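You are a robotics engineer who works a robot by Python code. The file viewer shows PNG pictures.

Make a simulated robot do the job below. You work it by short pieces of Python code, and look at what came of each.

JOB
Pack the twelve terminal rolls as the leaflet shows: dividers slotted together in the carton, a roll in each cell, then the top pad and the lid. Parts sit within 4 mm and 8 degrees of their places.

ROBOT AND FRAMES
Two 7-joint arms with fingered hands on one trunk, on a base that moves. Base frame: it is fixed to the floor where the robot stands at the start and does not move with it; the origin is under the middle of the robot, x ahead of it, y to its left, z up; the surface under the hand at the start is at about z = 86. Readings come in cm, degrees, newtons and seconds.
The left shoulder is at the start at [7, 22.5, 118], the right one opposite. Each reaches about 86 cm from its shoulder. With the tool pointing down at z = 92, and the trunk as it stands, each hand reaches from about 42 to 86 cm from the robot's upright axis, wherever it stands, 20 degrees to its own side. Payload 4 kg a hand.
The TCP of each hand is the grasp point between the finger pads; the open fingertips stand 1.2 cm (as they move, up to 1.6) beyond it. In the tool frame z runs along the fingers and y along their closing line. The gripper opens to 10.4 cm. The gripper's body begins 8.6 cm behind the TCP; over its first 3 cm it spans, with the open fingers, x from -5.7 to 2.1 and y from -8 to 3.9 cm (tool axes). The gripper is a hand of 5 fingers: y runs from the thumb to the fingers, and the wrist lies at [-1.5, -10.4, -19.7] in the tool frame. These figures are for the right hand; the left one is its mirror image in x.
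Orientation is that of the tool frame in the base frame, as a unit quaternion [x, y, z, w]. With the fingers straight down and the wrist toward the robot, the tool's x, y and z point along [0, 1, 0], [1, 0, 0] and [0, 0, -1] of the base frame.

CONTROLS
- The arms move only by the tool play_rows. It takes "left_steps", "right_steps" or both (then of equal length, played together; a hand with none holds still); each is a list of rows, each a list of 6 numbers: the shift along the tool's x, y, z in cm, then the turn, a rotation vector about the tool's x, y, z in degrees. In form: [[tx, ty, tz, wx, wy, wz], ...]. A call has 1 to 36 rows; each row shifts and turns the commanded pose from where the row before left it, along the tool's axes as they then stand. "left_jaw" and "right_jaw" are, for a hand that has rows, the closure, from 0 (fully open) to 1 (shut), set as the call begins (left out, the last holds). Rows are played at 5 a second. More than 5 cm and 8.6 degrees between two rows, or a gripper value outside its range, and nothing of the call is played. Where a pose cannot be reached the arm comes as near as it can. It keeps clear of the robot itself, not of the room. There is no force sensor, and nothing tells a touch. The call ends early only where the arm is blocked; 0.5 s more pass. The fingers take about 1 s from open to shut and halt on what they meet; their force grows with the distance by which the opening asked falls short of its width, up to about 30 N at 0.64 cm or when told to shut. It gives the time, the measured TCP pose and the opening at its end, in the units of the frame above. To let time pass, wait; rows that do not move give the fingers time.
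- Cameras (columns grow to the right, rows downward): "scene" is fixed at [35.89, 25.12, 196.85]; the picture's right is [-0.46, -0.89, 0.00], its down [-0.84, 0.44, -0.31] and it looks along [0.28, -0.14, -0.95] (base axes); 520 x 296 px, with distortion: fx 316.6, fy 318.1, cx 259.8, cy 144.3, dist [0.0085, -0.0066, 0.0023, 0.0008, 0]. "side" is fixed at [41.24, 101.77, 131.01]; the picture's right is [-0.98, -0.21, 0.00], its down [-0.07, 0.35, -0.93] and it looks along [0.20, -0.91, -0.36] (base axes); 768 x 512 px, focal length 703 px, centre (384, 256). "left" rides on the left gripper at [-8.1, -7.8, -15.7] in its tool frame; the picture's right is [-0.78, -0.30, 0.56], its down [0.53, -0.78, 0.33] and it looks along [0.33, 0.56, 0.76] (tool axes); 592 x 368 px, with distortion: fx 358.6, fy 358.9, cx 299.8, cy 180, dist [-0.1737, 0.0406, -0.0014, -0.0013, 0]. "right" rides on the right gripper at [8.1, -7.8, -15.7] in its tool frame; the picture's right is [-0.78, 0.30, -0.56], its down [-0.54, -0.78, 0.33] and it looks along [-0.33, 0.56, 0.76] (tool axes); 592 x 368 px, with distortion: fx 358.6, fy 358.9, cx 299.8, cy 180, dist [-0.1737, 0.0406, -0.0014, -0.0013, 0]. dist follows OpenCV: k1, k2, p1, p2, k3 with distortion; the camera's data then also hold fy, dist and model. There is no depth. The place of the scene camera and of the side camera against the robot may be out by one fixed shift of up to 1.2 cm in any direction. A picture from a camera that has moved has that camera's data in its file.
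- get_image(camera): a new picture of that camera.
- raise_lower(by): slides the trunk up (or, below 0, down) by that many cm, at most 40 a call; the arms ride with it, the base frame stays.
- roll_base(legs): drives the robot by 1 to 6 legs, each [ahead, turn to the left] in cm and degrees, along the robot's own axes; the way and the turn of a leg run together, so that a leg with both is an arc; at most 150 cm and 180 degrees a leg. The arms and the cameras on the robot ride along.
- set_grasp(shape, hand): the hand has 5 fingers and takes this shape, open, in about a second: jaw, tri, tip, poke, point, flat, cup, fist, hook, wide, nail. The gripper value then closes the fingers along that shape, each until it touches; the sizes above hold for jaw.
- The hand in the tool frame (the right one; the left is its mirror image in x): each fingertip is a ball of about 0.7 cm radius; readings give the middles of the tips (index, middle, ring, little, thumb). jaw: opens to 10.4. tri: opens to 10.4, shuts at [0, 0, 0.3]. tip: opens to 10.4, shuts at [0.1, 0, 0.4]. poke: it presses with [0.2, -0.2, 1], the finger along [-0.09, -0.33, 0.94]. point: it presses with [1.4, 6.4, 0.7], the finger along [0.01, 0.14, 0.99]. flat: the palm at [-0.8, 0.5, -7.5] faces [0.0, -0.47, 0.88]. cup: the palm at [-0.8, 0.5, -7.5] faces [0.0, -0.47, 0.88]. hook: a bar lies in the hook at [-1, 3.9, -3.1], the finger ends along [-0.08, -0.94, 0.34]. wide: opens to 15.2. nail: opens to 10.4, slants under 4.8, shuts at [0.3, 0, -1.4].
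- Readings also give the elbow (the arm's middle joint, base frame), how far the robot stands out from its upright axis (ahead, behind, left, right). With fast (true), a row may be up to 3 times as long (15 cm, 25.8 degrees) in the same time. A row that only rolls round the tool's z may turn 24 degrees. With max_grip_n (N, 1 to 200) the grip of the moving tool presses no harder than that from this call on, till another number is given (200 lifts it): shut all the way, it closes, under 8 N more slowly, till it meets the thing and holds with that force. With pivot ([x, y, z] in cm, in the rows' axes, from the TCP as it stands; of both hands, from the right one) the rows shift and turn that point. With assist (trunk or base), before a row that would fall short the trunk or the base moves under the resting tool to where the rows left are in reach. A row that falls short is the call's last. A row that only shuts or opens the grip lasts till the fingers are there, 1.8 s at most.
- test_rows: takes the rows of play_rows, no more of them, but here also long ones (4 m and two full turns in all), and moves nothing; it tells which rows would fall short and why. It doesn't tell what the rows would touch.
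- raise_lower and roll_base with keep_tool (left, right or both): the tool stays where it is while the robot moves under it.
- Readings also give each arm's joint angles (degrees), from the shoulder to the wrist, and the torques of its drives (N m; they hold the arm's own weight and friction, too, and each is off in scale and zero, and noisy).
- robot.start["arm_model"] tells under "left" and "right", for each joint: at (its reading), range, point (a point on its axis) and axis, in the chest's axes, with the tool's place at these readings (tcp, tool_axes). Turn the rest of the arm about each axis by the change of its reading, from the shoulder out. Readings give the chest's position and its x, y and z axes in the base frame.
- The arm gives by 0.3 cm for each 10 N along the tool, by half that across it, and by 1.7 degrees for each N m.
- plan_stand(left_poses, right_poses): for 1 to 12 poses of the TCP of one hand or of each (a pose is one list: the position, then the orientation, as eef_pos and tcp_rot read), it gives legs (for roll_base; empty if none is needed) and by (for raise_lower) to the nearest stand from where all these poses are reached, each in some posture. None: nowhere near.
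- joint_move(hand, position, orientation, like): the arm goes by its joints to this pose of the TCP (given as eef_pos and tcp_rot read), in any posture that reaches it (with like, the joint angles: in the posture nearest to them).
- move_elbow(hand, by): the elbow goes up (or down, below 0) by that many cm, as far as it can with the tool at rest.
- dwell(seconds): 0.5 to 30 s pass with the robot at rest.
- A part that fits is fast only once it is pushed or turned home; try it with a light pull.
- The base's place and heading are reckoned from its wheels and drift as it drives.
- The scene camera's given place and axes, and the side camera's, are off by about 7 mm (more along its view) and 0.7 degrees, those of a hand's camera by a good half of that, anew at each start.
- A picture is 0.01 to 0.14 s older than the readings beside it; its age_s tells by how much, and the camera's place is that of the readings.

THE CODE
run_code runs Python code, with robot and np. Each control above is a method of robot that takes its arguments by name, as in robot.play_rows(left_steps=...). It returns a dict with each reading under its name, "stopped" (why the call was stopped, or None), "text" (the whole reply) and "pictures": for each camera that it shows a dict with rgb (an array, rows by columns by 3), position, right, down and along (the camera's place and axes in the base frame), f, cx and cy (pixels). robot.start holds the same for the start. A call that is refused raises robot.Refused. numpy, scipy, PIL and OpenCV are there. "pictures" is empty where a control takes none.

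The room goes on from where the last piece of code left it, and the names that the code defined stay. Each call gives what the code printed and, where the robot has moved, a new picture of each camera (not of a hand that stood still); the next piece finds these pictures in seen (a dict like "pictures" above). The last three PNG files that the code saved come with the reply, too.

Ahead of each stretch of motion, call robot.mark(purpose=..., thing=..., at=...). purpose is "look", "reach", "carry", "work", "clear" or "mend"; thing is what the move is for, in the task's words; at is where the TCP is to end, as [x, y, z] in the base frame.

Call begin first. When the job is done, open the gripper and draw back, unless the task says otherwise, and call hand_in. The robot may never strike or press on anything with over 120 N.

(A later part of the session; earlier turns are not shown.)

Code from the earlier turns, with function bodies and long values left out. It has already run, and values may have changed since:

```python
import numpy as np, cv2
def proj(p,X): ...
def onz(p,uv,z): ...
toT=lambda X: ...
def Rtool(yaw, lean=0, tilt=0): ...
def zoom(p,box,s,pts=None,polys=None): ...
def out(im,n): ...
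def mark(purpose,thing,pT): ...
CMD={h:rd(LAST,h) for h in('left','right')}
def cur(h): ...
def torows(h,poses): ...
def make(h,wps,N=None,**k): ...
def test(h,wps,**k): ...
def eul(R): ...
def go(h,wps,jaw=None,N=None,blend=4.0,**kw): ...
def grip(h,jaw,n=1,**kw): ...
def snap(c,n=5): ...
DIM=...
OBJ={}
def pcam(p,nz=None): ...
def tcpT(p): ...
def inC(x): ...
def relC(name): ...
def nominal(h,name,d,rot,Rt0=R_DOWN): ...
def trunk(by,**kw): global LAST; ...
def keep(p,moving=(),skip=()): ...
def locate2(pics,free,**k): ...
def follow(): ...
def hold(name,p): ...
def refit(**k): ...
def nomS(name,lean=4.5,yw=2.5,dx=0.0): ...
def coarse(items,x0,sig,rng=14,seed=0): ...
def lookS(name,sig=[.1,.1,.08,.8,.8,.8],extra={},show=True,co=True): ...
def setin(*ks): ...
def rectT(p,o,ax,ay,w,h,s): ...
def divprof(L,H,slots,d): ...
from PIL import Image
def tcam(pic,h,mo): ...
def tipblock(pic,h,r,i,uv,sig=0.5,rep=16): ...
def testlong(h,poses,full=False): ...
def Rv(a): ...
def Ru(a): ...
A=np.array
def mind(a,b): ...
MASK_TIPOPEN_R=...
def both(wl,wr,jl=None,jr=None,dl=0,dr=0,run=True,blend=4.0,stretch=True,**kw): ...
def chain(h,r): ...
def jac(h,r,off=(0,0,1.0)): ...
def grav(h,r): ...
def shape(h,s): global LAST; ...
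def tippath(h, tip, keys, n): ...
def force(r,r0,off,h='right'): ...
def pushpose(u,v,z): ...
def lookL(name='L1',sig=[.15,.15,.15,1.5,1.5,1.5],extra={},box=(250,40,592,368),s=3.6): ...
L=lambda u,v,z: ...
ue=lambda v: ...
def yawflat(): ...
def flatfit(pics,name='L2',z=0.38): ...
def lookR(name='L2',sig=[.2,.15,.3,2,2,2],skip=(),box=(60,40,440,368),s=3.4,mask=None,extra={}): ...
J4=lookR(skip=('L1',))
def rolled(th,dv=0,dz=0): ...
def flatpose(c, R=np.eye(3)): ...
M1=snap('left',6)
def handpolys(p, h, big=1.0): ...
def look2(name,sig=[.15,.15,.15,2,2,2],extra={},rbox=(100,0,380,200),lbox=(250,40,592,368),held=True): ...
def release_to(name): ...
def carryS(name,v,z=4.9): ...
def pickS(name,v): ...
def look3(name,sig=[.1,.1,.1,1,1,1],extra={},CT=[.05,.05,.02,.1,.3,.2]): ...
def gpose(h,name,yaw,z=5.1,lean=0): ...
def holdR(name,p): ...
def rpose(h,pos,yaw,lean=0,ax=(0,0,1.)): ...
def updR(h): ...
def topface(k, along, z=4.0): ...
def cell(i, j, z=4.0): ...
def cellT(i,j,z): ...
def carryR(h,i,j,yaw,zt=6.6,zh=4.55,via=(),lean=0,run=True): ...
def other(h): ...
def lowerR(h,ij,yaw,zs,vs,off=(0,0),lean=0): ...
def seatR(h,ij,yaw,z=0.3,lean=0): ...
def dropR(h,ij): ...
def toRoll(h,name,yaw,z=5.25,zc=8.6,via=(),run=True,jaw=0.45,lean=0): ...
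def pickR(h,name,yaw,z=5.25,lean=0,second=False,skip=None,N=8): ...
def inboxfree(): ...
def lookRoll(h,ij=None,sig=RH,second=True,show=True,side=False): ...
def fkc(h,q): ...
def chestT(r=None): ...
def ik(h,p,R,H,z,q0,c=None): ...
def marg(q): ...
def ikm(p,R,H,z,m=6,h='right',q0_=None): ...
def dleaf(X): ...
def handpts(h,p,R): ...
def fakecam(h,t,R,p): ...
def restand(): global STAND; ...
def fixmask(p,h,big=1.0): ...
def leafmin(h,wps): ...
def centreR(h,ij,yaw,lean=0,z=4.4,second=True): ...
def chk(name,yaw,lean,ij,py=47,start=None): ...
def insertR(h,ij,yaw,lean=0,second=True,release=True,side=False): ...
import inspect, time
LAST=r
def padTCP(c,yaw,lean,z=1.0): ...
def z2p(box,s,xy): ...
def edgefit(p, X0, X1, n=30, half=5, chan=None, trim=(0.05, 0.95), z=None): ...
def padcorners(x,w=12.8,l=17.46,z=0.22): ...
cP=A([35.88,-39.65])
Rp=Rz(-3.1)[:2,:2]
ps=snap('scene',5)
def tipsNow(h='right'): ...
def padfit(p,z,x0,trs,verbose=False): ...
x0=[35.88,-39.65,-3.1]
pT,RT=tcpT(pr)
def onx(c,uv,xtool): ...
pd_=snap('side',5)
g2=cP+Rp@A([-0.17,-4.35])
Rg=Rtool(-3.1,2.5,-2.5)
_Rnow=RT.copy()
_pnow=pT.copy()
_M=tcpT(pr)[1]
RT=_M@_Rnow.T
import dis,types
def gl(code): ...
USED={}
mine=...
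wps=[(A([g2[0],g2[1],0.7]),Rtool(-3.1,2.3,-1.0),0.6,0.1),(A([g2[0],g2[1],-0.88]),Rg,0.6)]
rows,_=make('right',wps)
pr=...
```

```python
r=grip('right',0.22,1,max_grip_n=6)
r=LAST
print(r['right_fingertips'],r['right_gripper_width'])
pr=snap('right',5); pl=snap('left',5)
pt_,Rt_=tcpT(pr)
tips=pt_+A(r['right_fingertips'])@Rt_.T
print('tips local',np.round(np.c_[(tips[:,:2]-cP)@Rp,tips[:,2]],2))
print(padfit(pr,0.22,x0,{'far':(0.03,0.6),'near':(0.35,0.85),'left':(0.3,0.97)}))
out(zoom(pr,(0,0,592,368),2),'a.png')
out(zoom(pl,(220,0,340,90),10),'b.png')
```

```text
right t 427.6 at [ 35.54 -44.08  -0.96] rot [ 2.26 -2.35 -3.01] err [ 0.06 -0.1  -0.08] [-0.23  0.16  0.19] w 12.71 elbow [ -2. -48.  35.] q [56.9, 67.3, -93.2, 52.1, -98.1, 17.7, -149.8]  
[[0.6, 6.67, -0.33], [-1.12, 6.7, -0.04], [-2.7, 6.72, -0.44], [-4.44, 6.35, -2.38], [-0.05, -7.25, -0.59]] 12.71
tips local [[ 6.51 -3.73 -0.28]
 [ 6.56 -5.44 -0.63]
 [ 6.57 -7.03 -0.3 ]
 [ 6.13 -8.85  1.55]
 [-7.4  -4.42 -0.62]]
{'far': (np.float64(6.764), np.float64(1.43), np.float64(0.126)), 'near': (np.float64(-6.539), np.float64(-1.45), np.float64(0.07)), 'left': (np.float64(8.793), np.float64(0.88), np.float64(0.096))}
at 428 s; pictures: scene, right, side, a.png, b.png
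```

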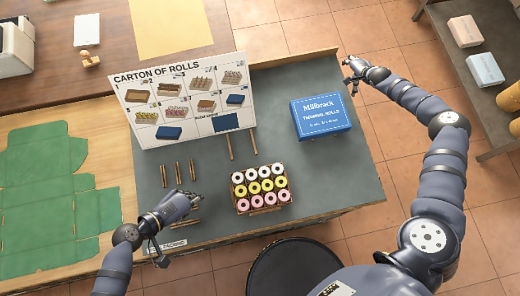

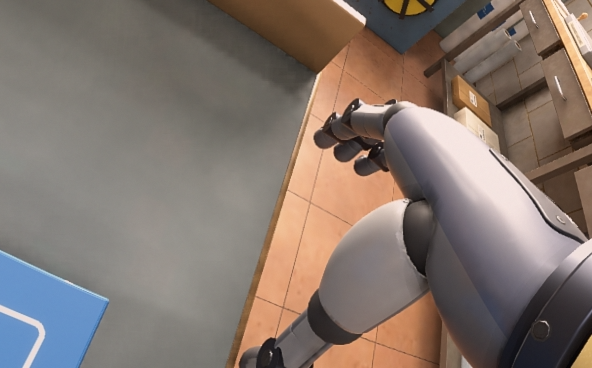

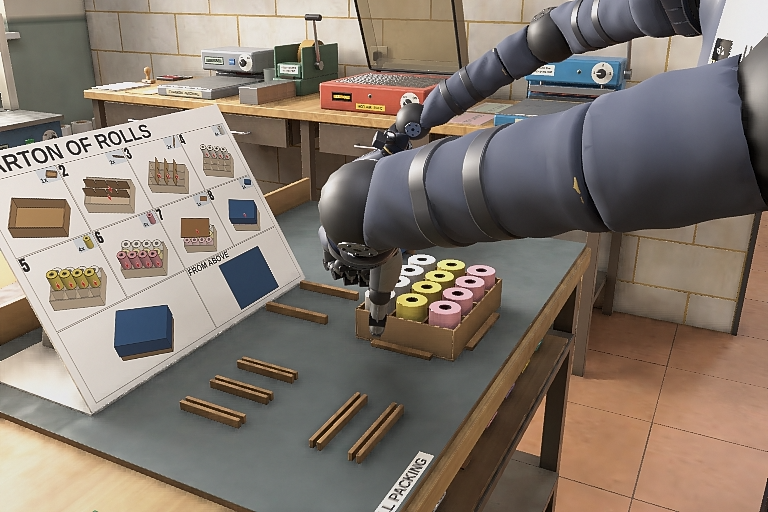

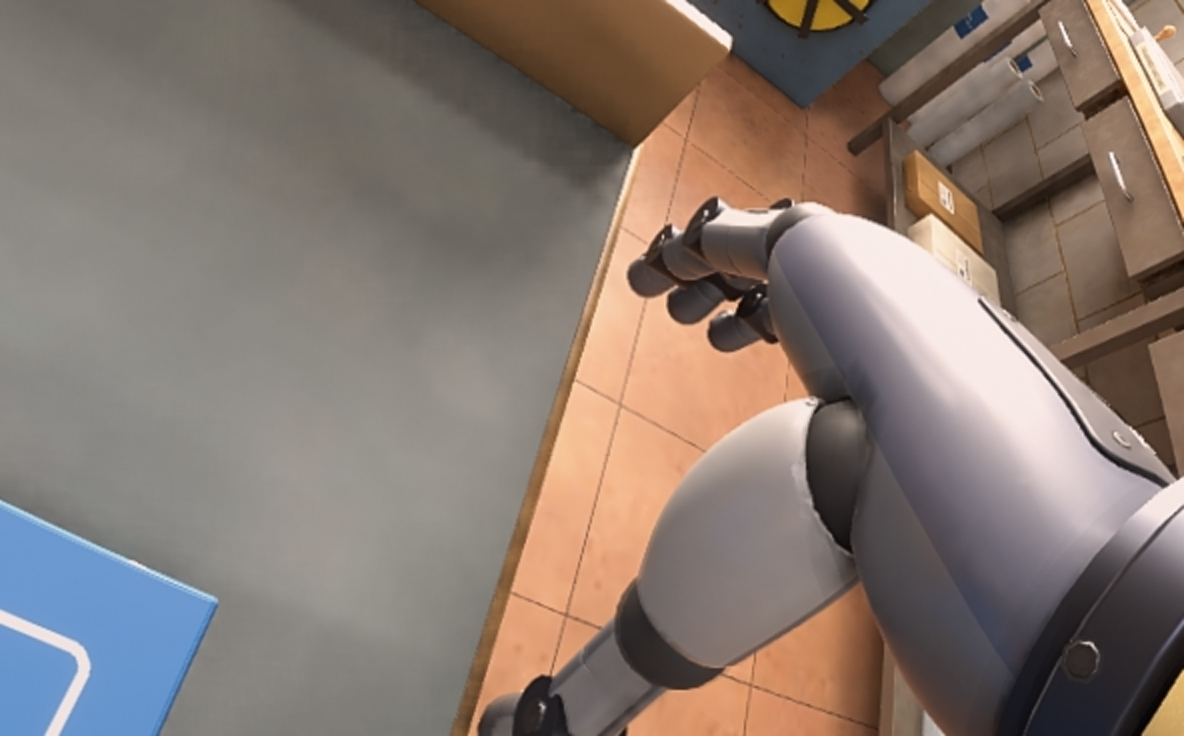

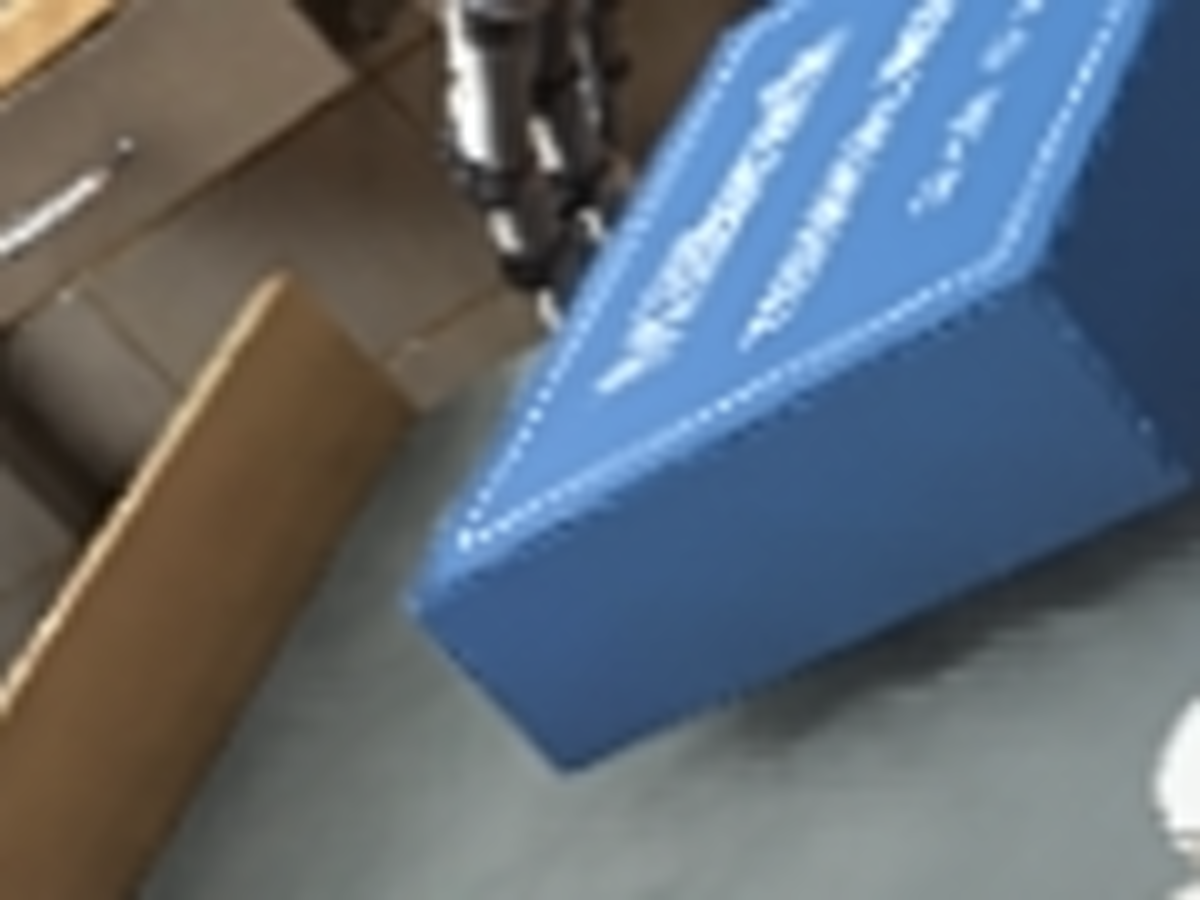

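```python
ps_new=snap('scene',7); pd_new=snap('side',7); pr_new=snap('right',7); pl_new=snap('left',7)
out(zoom(ps_new,(0,0,520,296),2.4),'a.png')
d=np.abs(np.asarray(ps_new['rgb'],float)-np.asarray(ps['rgb'],float)).sum(2)
Image.fromarray(np.clip(d*4,0,255).astype(np.uint8)).resize((1248,710)).save('b.png')
d=np.abs(np.asarray(pd_new['rgb'],float)-np.asarray(pd_['rgb'],float)).sum(2)
Image.fromarray(np.clip(d*4,0,255).astype(np.uint8)).resize((1152,768)).save('c.png')
```

```text
at 428 s; pictures: a.png, b.png, c.png
```

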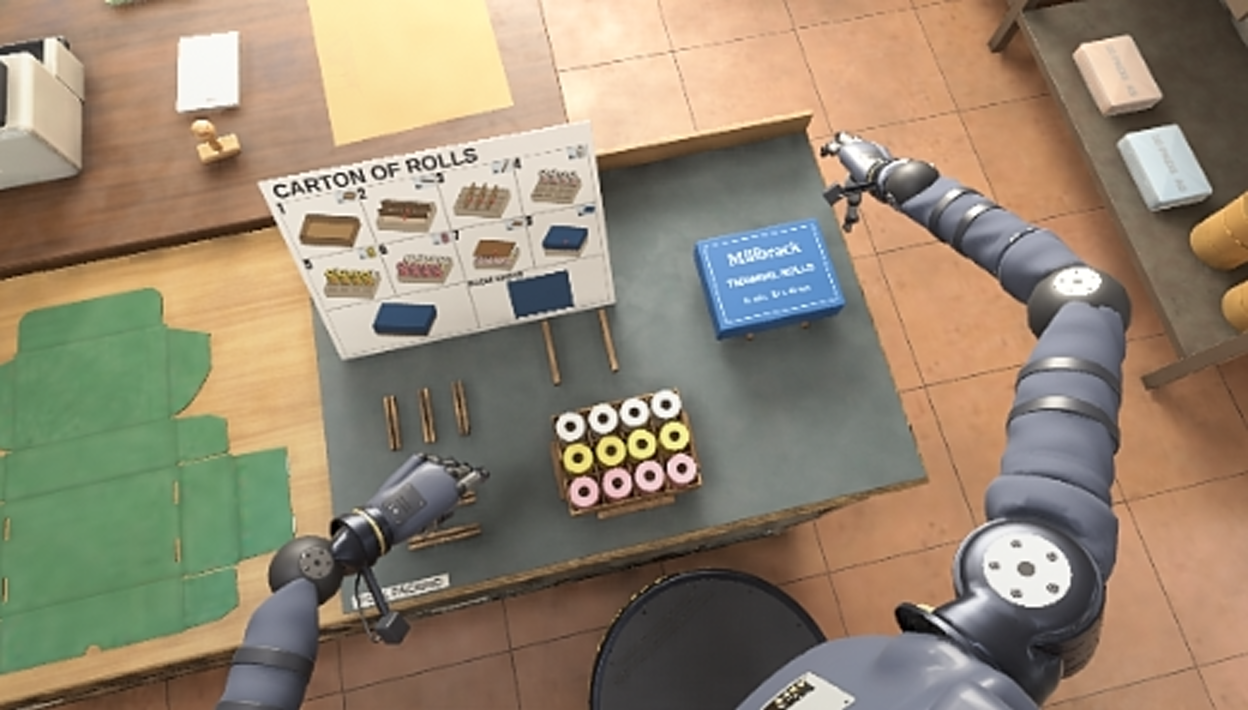

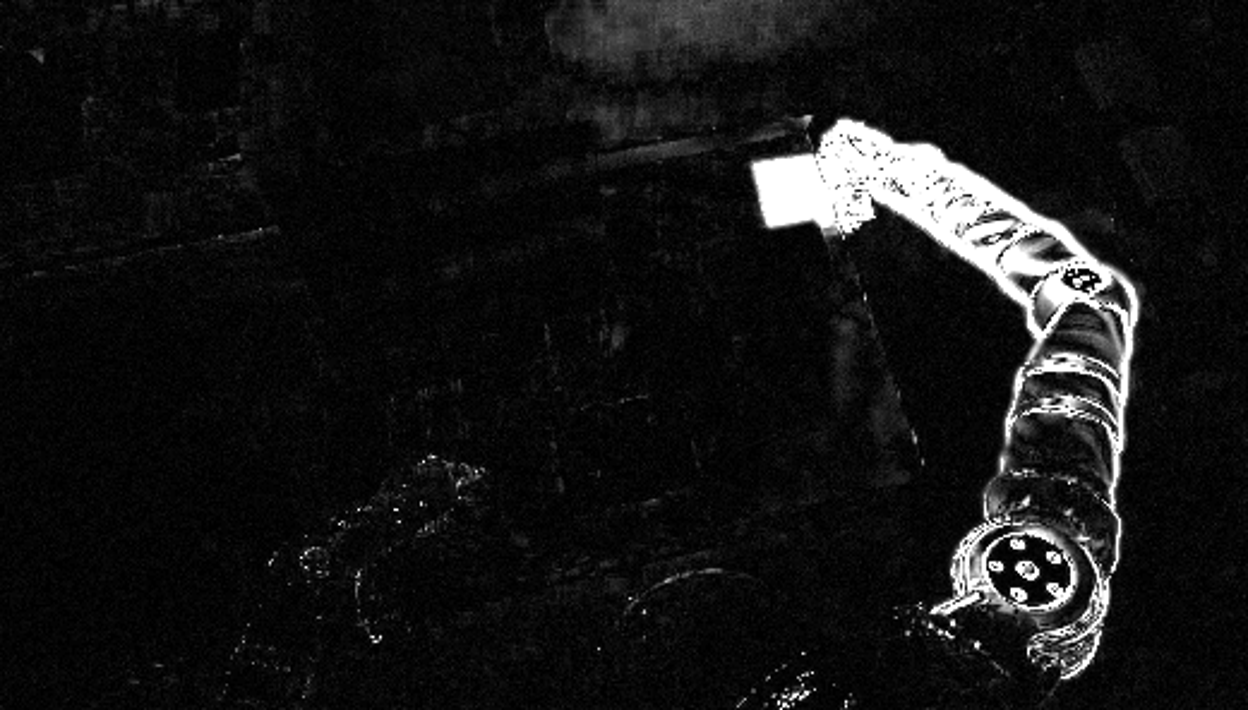

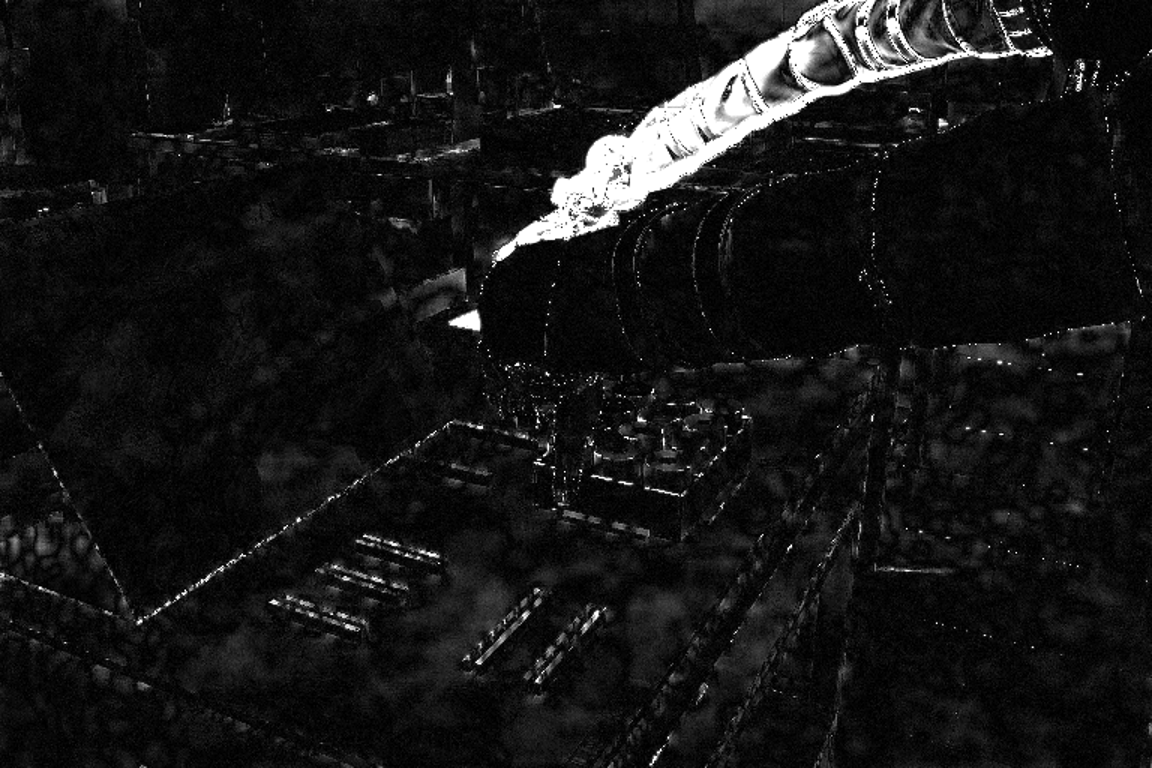

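```python
ZF=toT(A([0,0,0.]))[2]; print('floor',ZF, 'scene cam',pcam(ps_new)['position'] if 'position' in pcam(ps_new) else pcam(ps_new).keys())
print(type(MASK_TIPOPEN_R), MASK_TIPOPEN_R)
G=A([[u,v,ZF] for u in np.arange(5,66,5) for v in np.arange(-85,-34,5)])
hm=np.zeros((368,592),np.uint8)
cv2.fillPoly(hm,[np.int32([(310,130),(360,85),(420,95),(592,220),(592,368),(238,368),(330,260),(345,220),(390,195),(345,170)])],1)
def visfrac(p,R):
    c=fakecam('right',p,R,pr_new)
    uv=A(proj(c,G)); C=A(c['position']); dz=(G-C)@A(c['along'])
    ang=dz/np.linalg.norm(G-C,axis=1)
    ok=(ang>0.6)&(uv[:,0]>5)&(uv[:,0]<587)&(uv[:,1]>5)&(uv[:,1]<363)
    ii=np.clip(uv,0,[591,367]).astype(int); ok&=hm[ii[:,1],ii[:,0]]==0
    t=(C[2]-0)/(C[2]-ZF); X=C+(G-C)*t
    ok&=~((X[:,1]>-42.5)&(X[:,0]>-13.5)&(X[:,0]<48))
    return ok.mean()
best=[]
for u in (0,10,20,30):
  for v in (-58,-66,-74):
    for yaw in (-10,10,25):
      for lean in (0,15,30):
        for tilt in (0,15,30):
            best.append((visfrac(A([u,v,5.]),Rtool(yaw,lean,tilt)),u,v,yaw,lean,tilt))
best.sort(reverse=True)
n=0
for b_ in best[:150]:
    q,e=ikm(A([b_[1],b_[2],5.]),Rtool(*b_[3:]),28,43,m=6)
    if e<0.1:
        print(b_,np.round(q)); n+=1
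        if n>15: break
print(best[:5])
```

```text
floor -86.95174360927696 scene cam [-19.28   5.9  110.02]
<class 'list'> [[(300, 178), (318, 145), (345, 120), (395, 95), (450, 115), (530, 190), (592, 238), (592, 368), (375, 368), (360, 345), (300, 352), (245, 332), (247, 298), (285, 295), (318, 280), (330, 235), (326, 215), (340, 185), (318, 192)]]
(np.float64(1.0), 20, -58, -10, 0, 15) [  61.   94.  -97.   71.  -82.   36. -165.]
(np.float64(1.0), 10, -58, 25, 0, 15) [ -16.  112.  -59.   85. -158.  -22.  -96.]
(np.float64(1.0), 10, -58, -10, 0, 15) [  55.  109. -100.   93.  -92.   26. -153.]
(np.float64(1.0), 10, -58, -10, 0, 0) [  60.  113. -110.  101. -151.   14.  -97.]
(np.float64(1.0), 10, -66, 25, 0, 15) [ -17.  106.  -63.   67. -158.  -36.  -98.]
(np.float64(1.0), 10, -74, 25, 0, 15) [ -52.   95.  -34.   38. -158.  -55.  -96.]
(np.float64(1.0), 10, -74, 25, 0, 0) [  12.   91. -101.   37. -136.  -60. -112.]
(np.float64(1.0), 0, -58, 10, 0, 0) [  58.  124. -120.  106. -129.   -8. -141.]
(np.float64(1.0), 0, -58, -10, 0, 15) [  37.  118. -101.  107. -116.    8. -125.]
(np.float64(1.0), 0, -58, -10, 0, 0) [  77.  132. -125.  113. -151.   16. -114.]
(np.float64(1.0), 0, -66, 25, 0, 0) [  22.  110. -111.   82. -125.  -45. -140.]
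(np.float64(1.0), 0, -66, 10, 0, 15) [  18.  113.  -99.   87. -150.  -22. -103.]
(np.float64(1.0), 0, -66, 10, 0, 0) [  28.  113. -113.   89. -115.  -33. -141.]
(np.float64(1.0), 0, -66, -10, 15, 0) [  17.  109. -112.   86. -103.  -44. -122.]
(np.float64(1.0), 0, -74, 25, 0, 0) [  -2.   98. -108.   57. -113.  -65. -133.]
(np.float64(1.0), 0, -74, 10, 15, 0) [ -14.   91. -104.   45. -107.  -75. -109.]
[(np.float64(1.0), 30, -58, 25, 0, 15), (np.float64(1.0), 30, -58, 10, 0, 15), (np.float64(1.0), 30, -58, -10, 0, 30), (np.float64(1.0), 30, -58, -10, 0, 15), (np.float64(1.0), 30, -66, 25, 0, 30)]
at 428 s; pictures: none, as the robot has not moved
```

```python
pL_=A([17,-58,5.]); RL_=Rtool(-12,0,12)
print(visfrac(pL_,RL_))
wps=[(A([33,-48,2.]),Rtool(-6,1.5,0),3.5),(pL_,RL_,4.5)]
if test('right',wps):
    mark('mend','top pad',pL_)
    r=go('right',wps)
    pr=snap('right',7)
    out(zoom(pr,(0,0,592,368),2.2),'a.png')
```

```text
1.0
9 rows: every row is in reach
right t 430.2 at [ 16.98 -58.02   4.89] rot [  0.01  11.86 -11.7 ] err [-0.02 -0.02 -0.11] [-0.02 -0.14  0.3 ] w 11.85 elbow [-15. -58.  45.] q [53.7, 100.8, -94.6, 82.4, -89.8, 27.8, -152.8]
at 430 s; pictures: scene, right, side, a.png
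```

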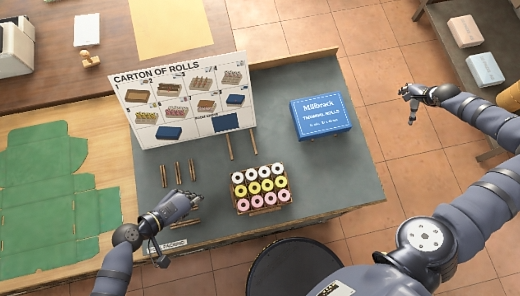

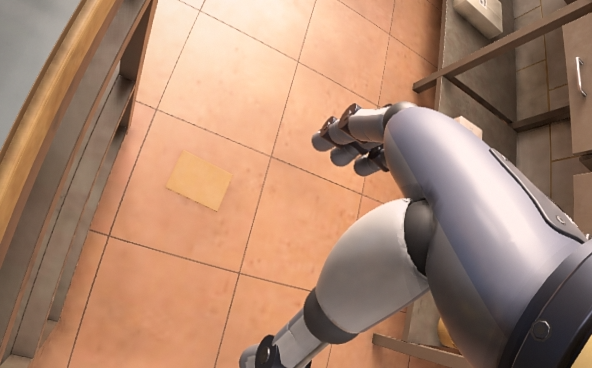

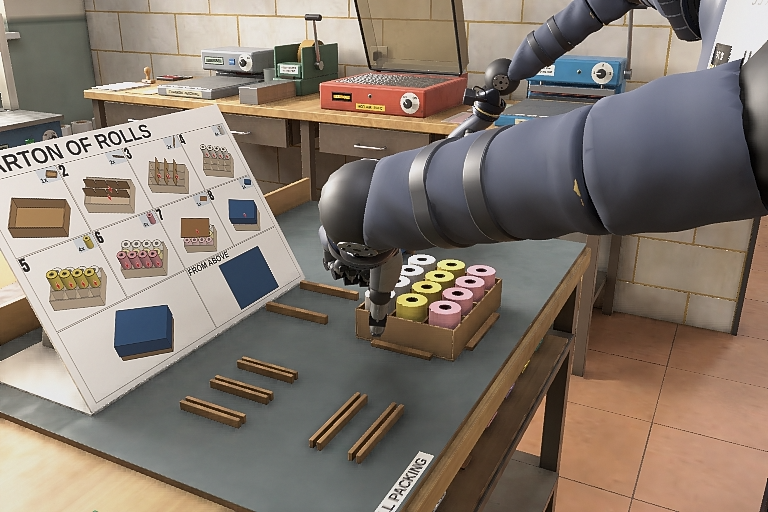

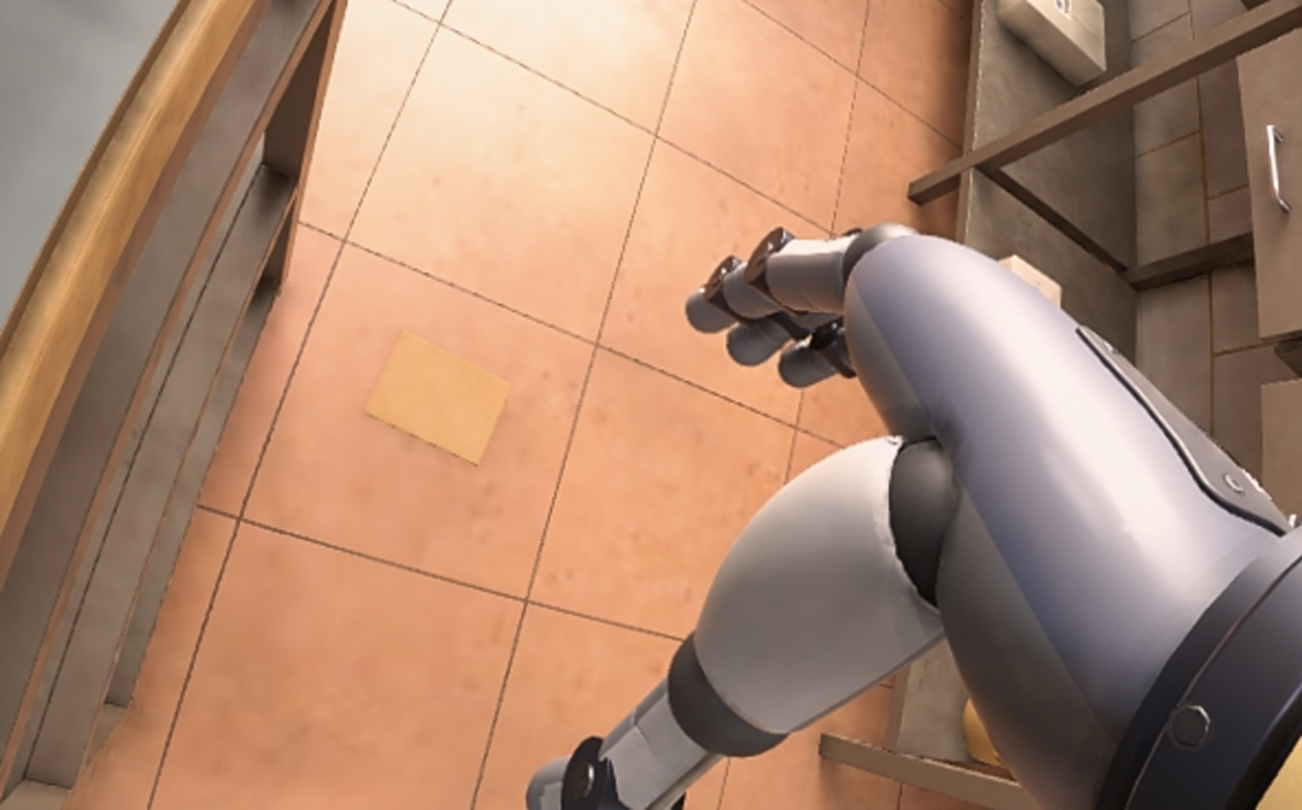

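```python
KEEP_FLOOR=pr
c=pcam(pr); b=(0,0)
Cs=A([onz(c,z2p(b,2.2,xy),ZF+0.22) for xy in [(406,330),(513,384),(479,465),(363,412)]])
print(Cs, Cs.mean(0), [np.linalg.norm(Cs[i]-Cs[(i+1)%4]) for i in range(4)], np.degrees(np.arctan2(*(Cs[0]+Cs[1]-Cs[2]-Cs[3])[1::-1])))
for nm,xy in [('table far leg foot',(280,285)),('table near leg foot',(130,705)),('bench leg far',(912,200)),('bench leg near',(822,745)),('tile',(597,345)),('tile',(526,600)),('tile',(240,518)),('tile',(345,240)),('tile',(657,136))]:
    print(nm,onz(c,z2p(b,2.2,xy),ZF))
c=pcam(ps_new)
for nm,xy in [('bench leg near',(1148,385)),('bench leg far',(993,50))]:
    print(nm,onz(c,z2p(b,2.4,xy),ZF))
print(LAST['stands out'],LAST['trunk travel left (down, up)'],LAST['robot x, y, heading'])
ps=snap('scene',5)
out(zoom(ps,(0,0,520,296),2.4),'a.png')
pd_=snap('side',5)
out(zoom(pd_,(384,200,768,512),3),'b.png')
```

```text
[[ 46.84 -59.74 -86.73]
 [ 45.05 -76.72 -86.73]
 [ 32.18 -75.42 -86.73]
 [ 33.91 -57.96 -86.73]] [ 39.49 -67.46 -86.73] [np.float64(17.081727099903315), np.float64(12.939529799229772), np.float64(17.54347329069103), np.float64(13.04764207692712)] -6.821886107150572
table far leg foot [ 46.36 -41.92 -86.95]
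table near leg foot [ -9.59 -42.16 -86.95]
bench leg far [ 114.23 -146.92  -86.95]
bench leg near [   3.65 -146.42  -86.95]
tile [ 55.79 -87.69 -86.95]
tile [ 15.86 -87.57 -86.95]
tile [ 15.83 -47.64 -86.95]
tile [ 55.86 -47.58 -86.95]
tile [ 95.9  -87.77 -86.95]
bench leg near [   2.99 -146.9   -86.95]
bench leg far [ 114.91 -146.64  -86.95]
[57.3, 27.0, 52.7, 78.4] [-79.8, 14.2] [9.71, 13.97, 12.9]
at 430 s; pictures: a.png, b.png
```

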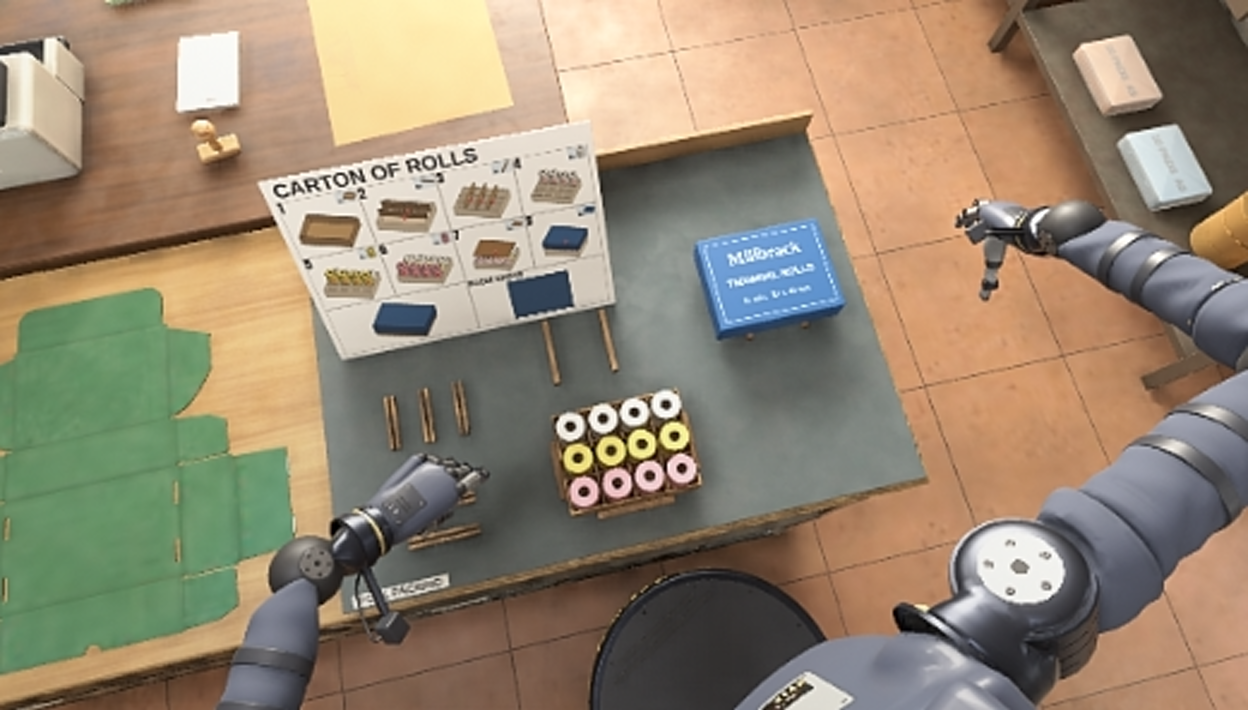

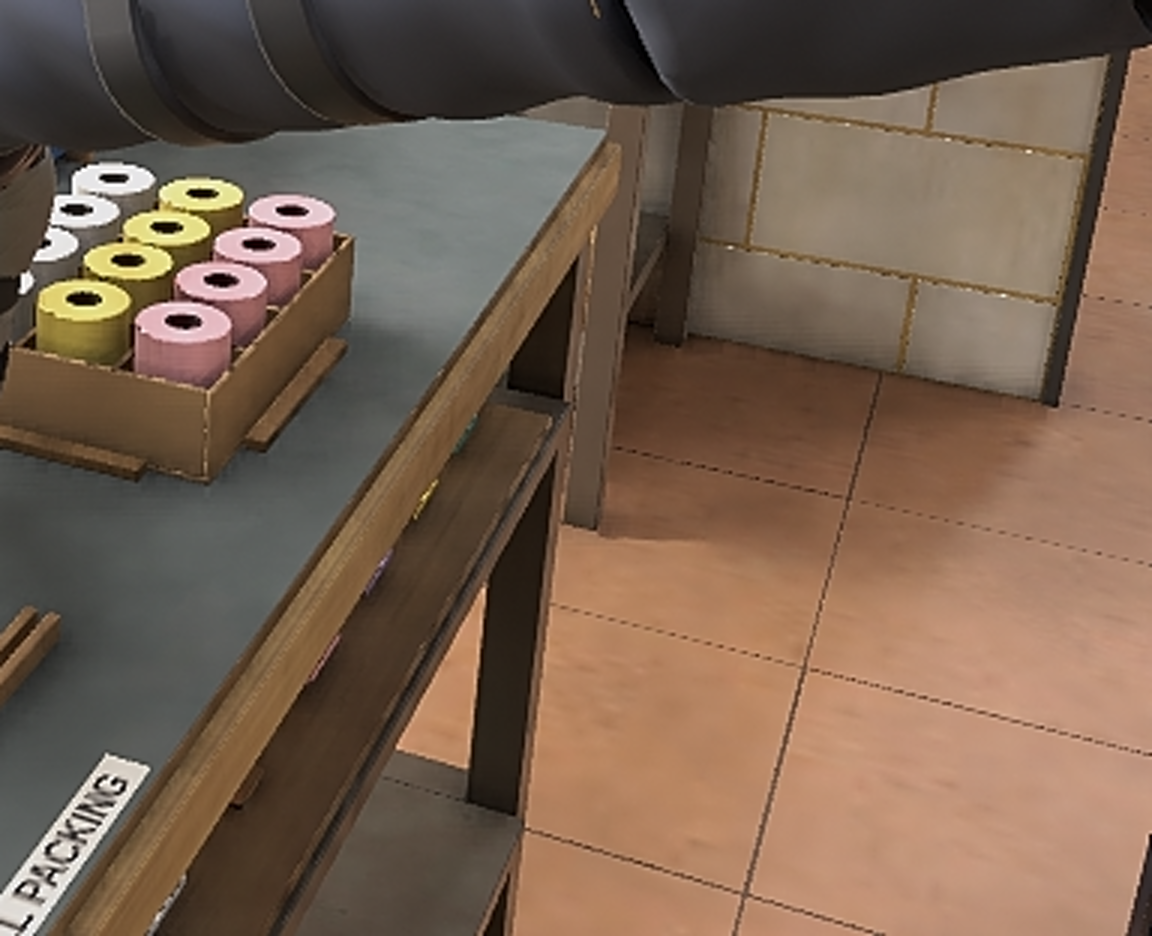

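```python
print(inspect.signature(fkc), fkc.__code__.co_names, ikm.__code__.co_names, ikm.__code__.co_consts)
q=A(LAST['right_joint angles'])
try:
    o=fkc('right',q)
except Exception as e:
    print(e); o=fkc(q)
print([np.shape(x) for x in o]); print(o)
print(robot.start['arm_model']['left'])
print(LAST['chest position'],LAST['chest axes'],LAST['right_eef_pos'],LAST['right_elbow'])
pics_=[k for k,v in globals().items() if isinstance(v,dict) and 'rgb' in v]
print(pics_)
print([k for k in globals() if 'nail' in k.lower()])
```

```text
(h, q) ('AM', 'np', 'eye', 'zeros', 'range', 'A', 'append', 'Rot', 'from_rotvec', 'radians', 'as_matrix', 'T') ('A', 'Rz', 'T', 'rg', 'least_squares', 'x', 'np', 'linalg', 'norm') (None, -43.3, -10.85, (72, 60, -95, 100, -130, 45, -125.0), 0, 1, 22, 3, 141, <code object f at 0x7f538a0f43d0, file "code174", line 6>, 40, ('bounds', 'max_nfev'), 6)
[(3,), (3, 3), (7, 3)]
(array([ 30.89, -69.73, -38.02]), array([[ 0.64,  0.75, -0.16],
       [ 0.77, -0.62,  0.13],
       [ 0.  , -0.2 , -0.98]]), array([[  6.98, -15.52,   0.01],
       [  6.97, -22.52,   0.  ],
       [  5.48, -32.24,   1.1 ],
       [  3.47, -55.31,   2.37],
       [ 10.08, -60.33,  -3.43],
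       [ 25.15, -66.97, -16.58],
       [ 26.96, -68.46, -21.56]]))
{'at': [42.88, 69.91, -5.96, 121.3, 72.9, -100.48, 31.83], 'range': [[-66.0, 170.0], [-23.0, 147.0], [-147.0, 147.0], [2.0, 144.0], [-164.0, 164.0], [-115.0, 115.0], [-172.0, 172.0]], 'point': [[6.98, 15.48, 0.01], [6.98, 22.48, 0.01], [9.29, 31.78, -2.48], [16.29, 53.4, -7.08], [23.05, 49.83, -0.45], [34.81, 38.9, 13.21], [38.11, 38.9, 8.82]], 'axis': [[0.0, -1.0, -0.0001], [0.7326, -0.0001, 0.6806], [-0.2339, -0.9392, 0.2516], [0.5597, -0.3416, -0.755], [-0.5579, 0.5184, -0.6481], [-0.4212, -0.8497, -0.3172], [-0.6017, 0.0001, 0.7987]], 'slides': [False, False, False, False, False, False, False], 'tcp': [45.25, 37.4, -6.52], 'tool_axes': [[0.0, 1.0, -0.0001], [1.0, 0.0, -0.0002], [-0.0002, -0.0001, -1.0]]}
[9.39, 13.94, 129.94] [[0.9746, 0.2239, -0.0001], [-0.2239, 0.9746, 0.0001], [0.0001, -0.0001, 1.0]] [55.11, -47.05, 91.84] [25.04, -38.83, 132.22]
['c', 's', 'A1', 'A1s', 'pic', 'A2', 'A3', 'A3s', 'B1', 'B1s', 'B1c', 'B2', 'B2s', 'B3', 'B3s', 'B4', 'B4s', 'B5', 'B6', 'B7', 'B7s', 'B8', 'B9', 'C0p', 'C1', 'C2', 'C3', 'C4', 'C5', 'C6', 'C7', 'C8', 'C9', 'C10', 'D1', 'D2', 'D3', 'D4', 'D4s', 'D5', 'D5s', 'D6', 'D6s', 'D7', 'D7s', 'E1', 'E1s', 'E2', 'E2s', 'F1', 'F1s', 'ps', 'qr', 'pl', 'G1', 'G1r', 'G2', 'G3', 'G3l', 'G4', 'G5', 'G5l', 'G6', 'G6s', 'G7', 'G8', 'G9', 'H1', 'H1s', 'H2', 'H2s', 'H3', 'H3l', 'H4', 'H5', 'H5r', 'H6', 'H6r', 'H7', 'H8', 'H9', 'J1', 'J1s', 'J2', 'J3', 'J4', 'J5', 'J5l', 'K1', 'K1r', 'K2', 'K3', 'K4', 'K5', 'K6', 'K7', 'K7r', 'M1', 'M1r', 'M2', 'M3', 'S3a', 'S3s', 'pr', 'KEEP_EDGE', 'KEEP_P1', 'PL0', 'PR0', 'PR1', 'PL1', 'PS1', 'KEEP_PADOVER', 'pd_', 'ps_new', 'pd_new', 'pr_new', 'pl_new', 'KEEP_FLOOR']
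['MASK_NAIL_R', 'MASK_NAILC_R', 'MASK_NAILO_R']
at 430 s; pictures: none, as the robot has not moved
```

```python
names=['G1','G1r','G2','G3','G3l','G4','G5','G5l','G6','G7','G8','G9','H1','H2','H3','H3l','H4','H5','H5r','H6','H6r','H7','H8','H9','J1','J2','J3','J4','J5','J5l']
from PIL import ImageDraw
def sheet(names,cols=5,w=296,h=184):
    S=Image.new('RGB',(cols*w,((len(names)+cols-1)//cols)*h))
    for i,n in enumerate(names):
        im=Image.fromarray(np.clip(np.asarray(globals()[n]['rgb']),0,255).astype(np.uint8)).resize((w,h))
        ImageDraw.Draw(im).text((3,3),n,fill=(255,0,0))
        S.paste(im,((i%cols)*w,(i//cols)*h))
    return S
sheet(names).save('a.png')
```

```text
at 430 s; pictures: a.png
```

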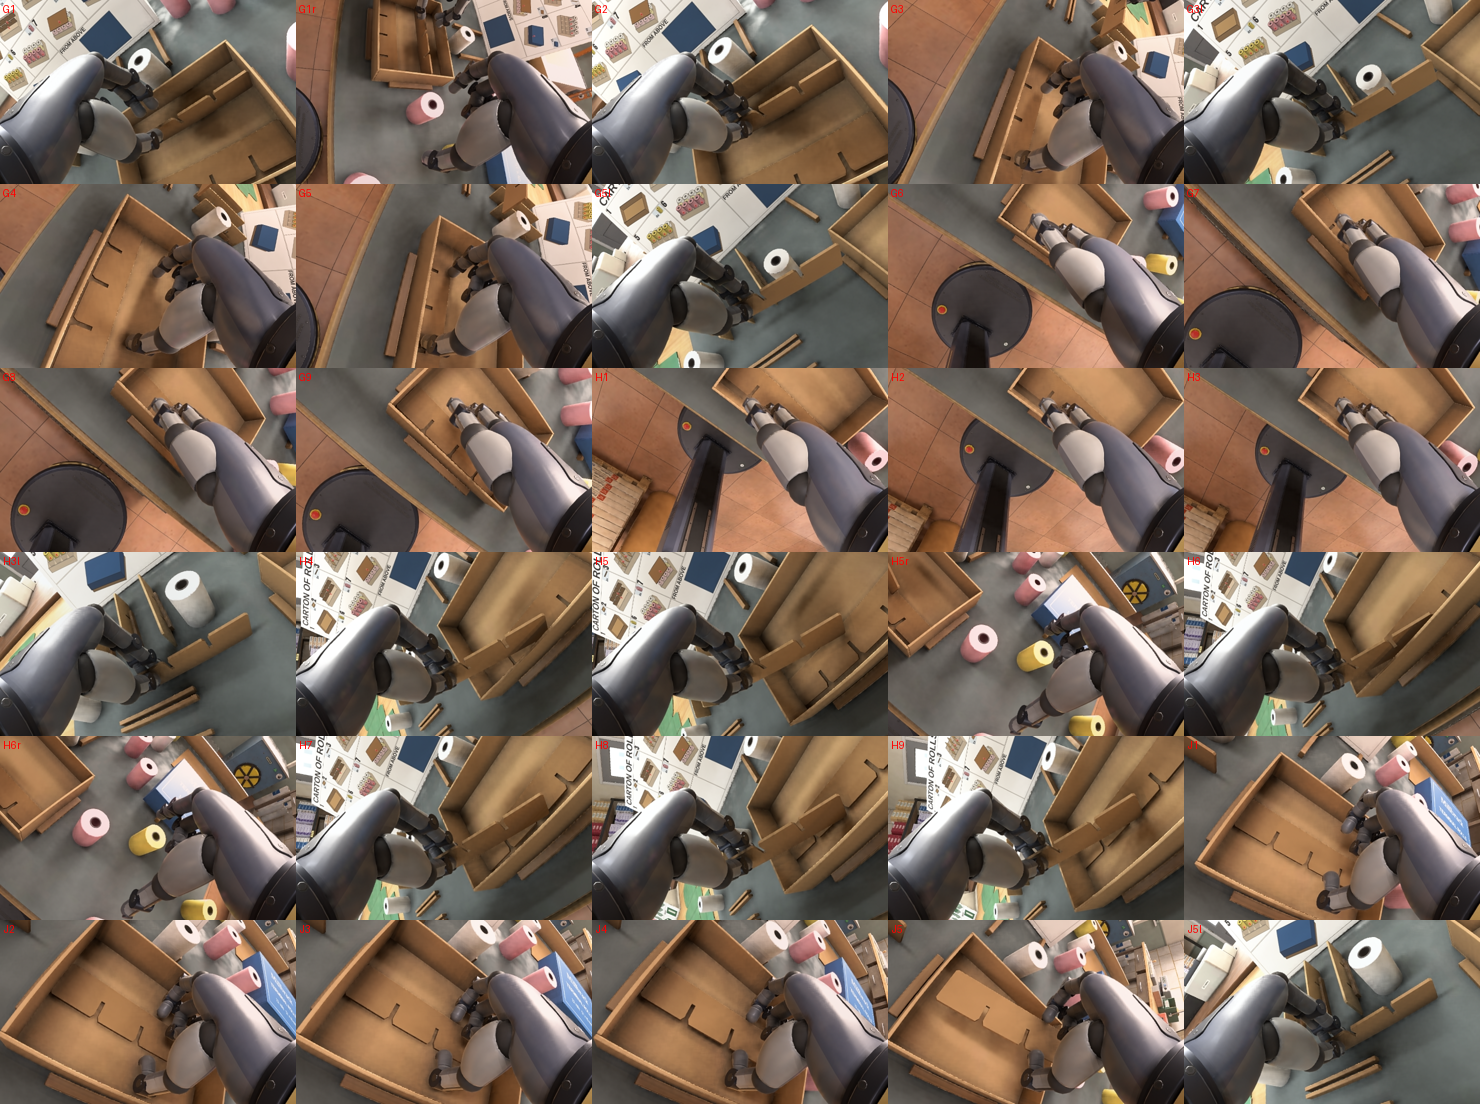

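```python
S=Image.new('RGB',(1500,1100))
for i,n in enumerate(['J3','J4','J5']):
    S.paste(zoom(globals()[n],(250,130,400,368),3.3) if not isinstance(zoom(globals()[n],(250,130,400,368),3.3),np.ndarray) else Image.fromarray(zoom(globals()[n],(250,130,400,368),3.3)),(i*500,0))
S.crop((0,0,1500,790)).save('a.png')
sheet(['J1s','K1','K1r','K2','K3','K4','K5','K6','K7','K7r','M1','M1r'],cols=4,w=370,h=230).save('b.png')
print(J4.keys())
```

```text
dict_keys(['position', 'right', 'down', 'along', 'f', 'cx', 'cy', 'fy', 'dist', 'model', 'age_s', 'rgb', 'ims', 'stand', 'cam', 'r', 'mask', 'M', 'nz', 'objs'])
at 430 s; pictures: a.png, b.png
```

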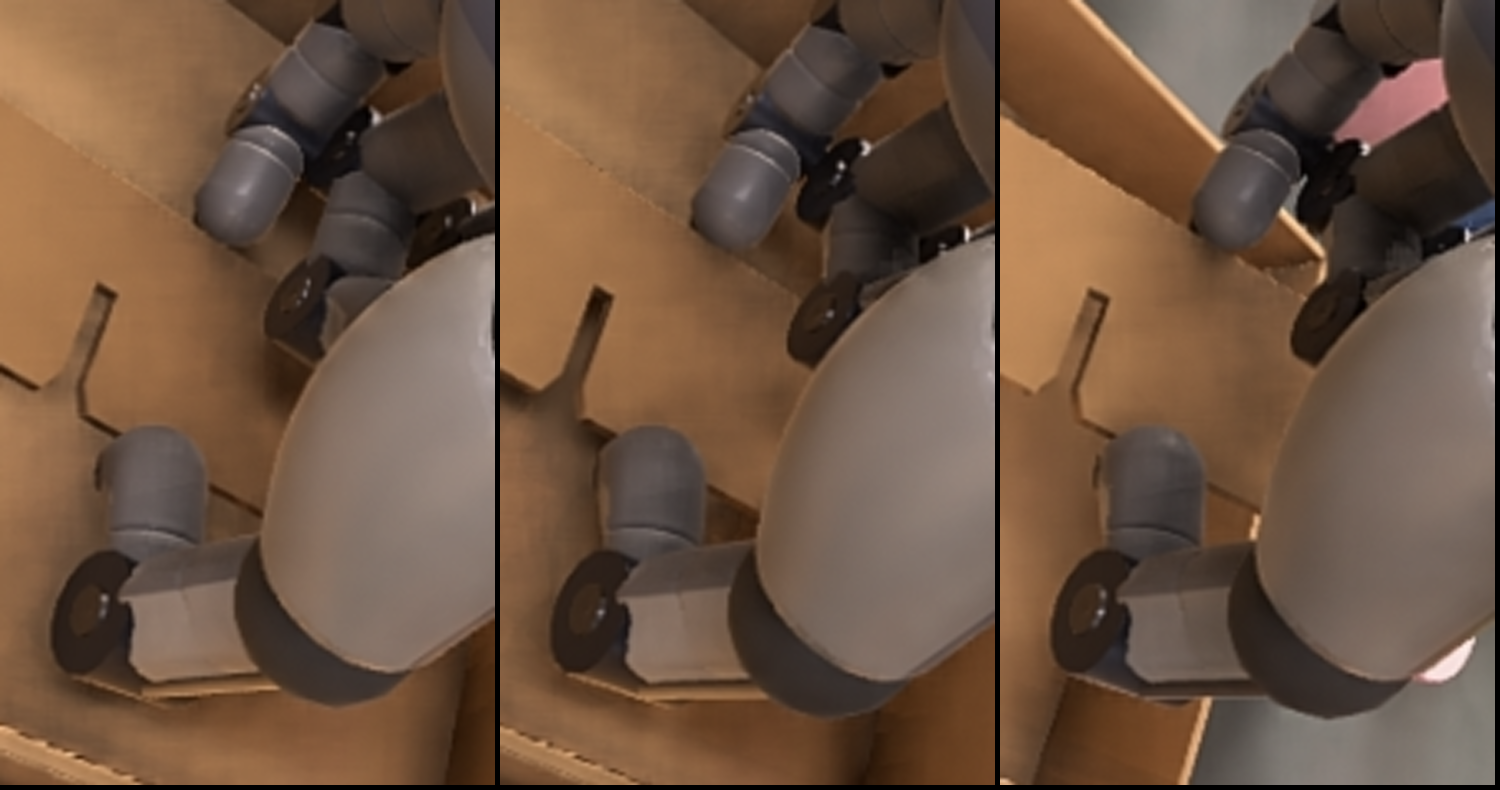

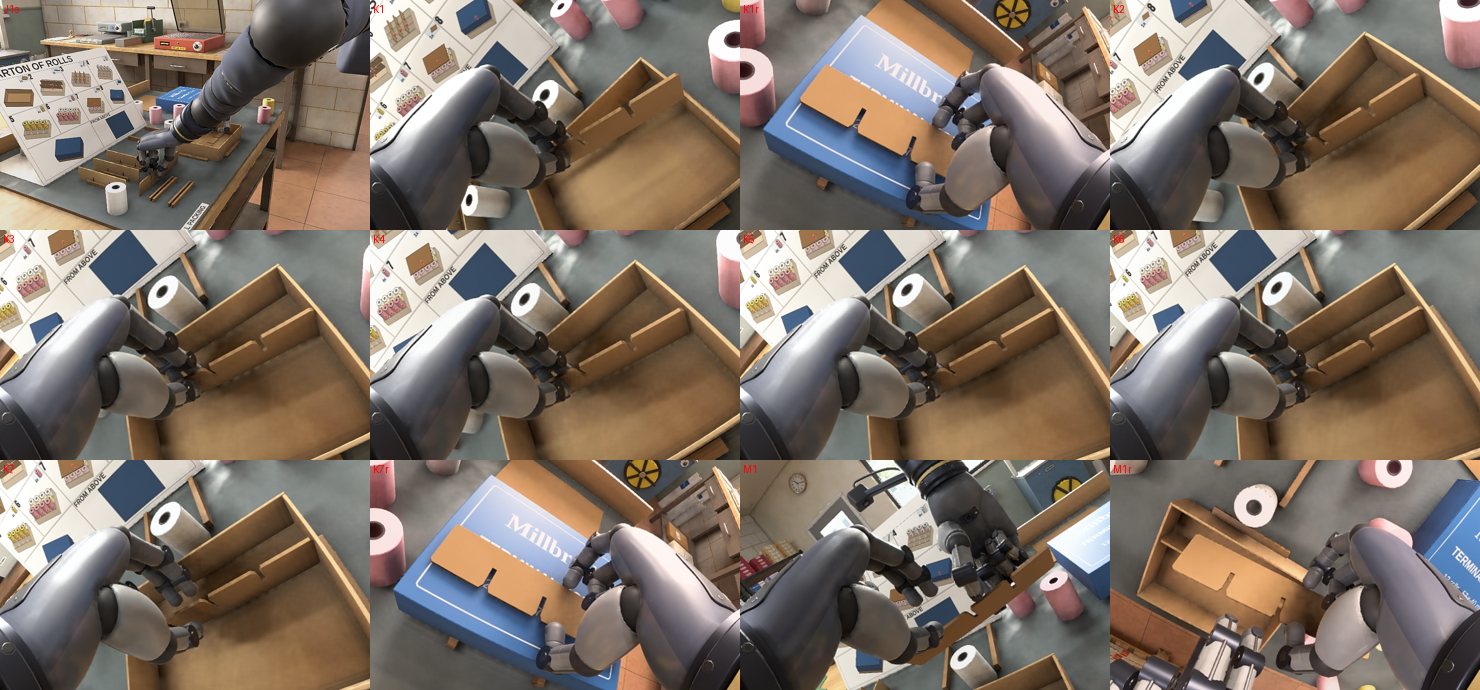

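```python
for n in ['J1','J2','J3','J4','J5','K1r','M1r']:
    rr=globals()[n]['r']
    try:
        p_,R_=tcpT(globals()[n])
        print(n,np.round(p_,2),np.round(eul(R_),1),rr.get('right_shape'),rr.get('right_gripper_width'),rr.get('right_fingertips'))
    except Exception as e: print(n,e)
print(relC if 0 else '', OBJ['L2'], DIM)
out(zoom(M1,(330,100,490,240),8),'a.png')
sheet(['M2','M3'],cols=2,w=592,h=368).save('b.png')
```

```text
J1 [ 0.05 -1.25  3.41] [0.3 0.2 0.3] nail 4.57 [[0.12, 3.01, -1.38], [-0.93, -0.37, -4.66], [-2.48, -0.69, -5.54], [-3.61, -0.74, -6.25], [0.16, -3.15, -1.45]]
J2 [ 0.11 -1.57 -0.47] [-0.1 -0.1 -0.1] nail 4.57 [[0.12, 3.01, -1.38], [-0.93, -0.37, -4.66], [-2.48, -0.69, -5.54], [-3.61, -0.74, -6.25], [0.16, -3.15, -1.45]]
J3 [ 0.19 -1.59 -0.47] [-0.  -0.2 -0.1] nail 3.47 [[0.16, 2.38, -1.37], [-0.93, -0.37, -4.66], [-2.48, -0.69, -5.54], [-3.61, -0.74, -6.25], [0.19, -2.48, -1.52]]
J4 [ 0.07 -1.74  0.55] [-5.4 -0.1 -0.2] nail 3.2 [[0.22, 2.26, -1.26], [-0.81, -0.41, -5.68], [-2.56, -0.63, -6.26], [-3.7, -0.65, -6.93], [0.19, -2.48, -1.52]]
J5 [ 0.06 -2.22  7.07] [-15.2  -0.1  -0.2] nail 3.19 [[0.22, 2.26, -1.26], [-0.9, -0.31, -5.87], [-2.44, -0.57, -6.42], [-3.7, -0.65, -6.93], [0.19, -2.48, -1.52]]
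K1r [ 18.8  -28.71   5.42] [ 4.5 -3.5  0.3] nail 3.19 [[0.22, 2.26, -1.26], [-0.9, -0.31, -5.87], [-2.44, -0.57, -6.42], [-3.7, -0.65, -6.93], [0.19, -2.48, -1.52]]
M1r [ 7.5  -6.39 11.94] [ 6.4 54.7  0.8] nail 3.15 [[0.21, 2.23, -1.27], [-0.9, -0.31, -5.87], [-2.48, -0.5, -6.38], [-3.7, -0.65, -6.93], [0.15, -2.46, -1.41]]
 ('L', array([-2.18, -0.12,  0.23, -0.05, -0.05,  0.4 ])) {'Ll': 17.841280943543826, 'Ls': 13.278369362163085, 'H': 3.755088046699779, 't': 0.294587155677751, 'pitch': 4.569272324941581, 'sw': 0.40026550120335536, 'ch': 0.14, 'cu': 13.966661430804667, 'cv': 18.50948642758431, 'cH': 4.213741836320275, 'cw': 0.26446474406291454, 'cf': 0.24391028871258214, 'rR': 2.004118017980353, 'rH': 5.618471303413962, 'rh': 0.7552532653755721, 'lu': 14.56542458799602, 'lv': 19.087169461672744, 'lH': 4.456493624380471, 'pu': 12.800213308559645, 'pv': 17.457831305885364, 'pt': 0.2204648793818275}
at 430 s; pictures: a.png, b.png
```

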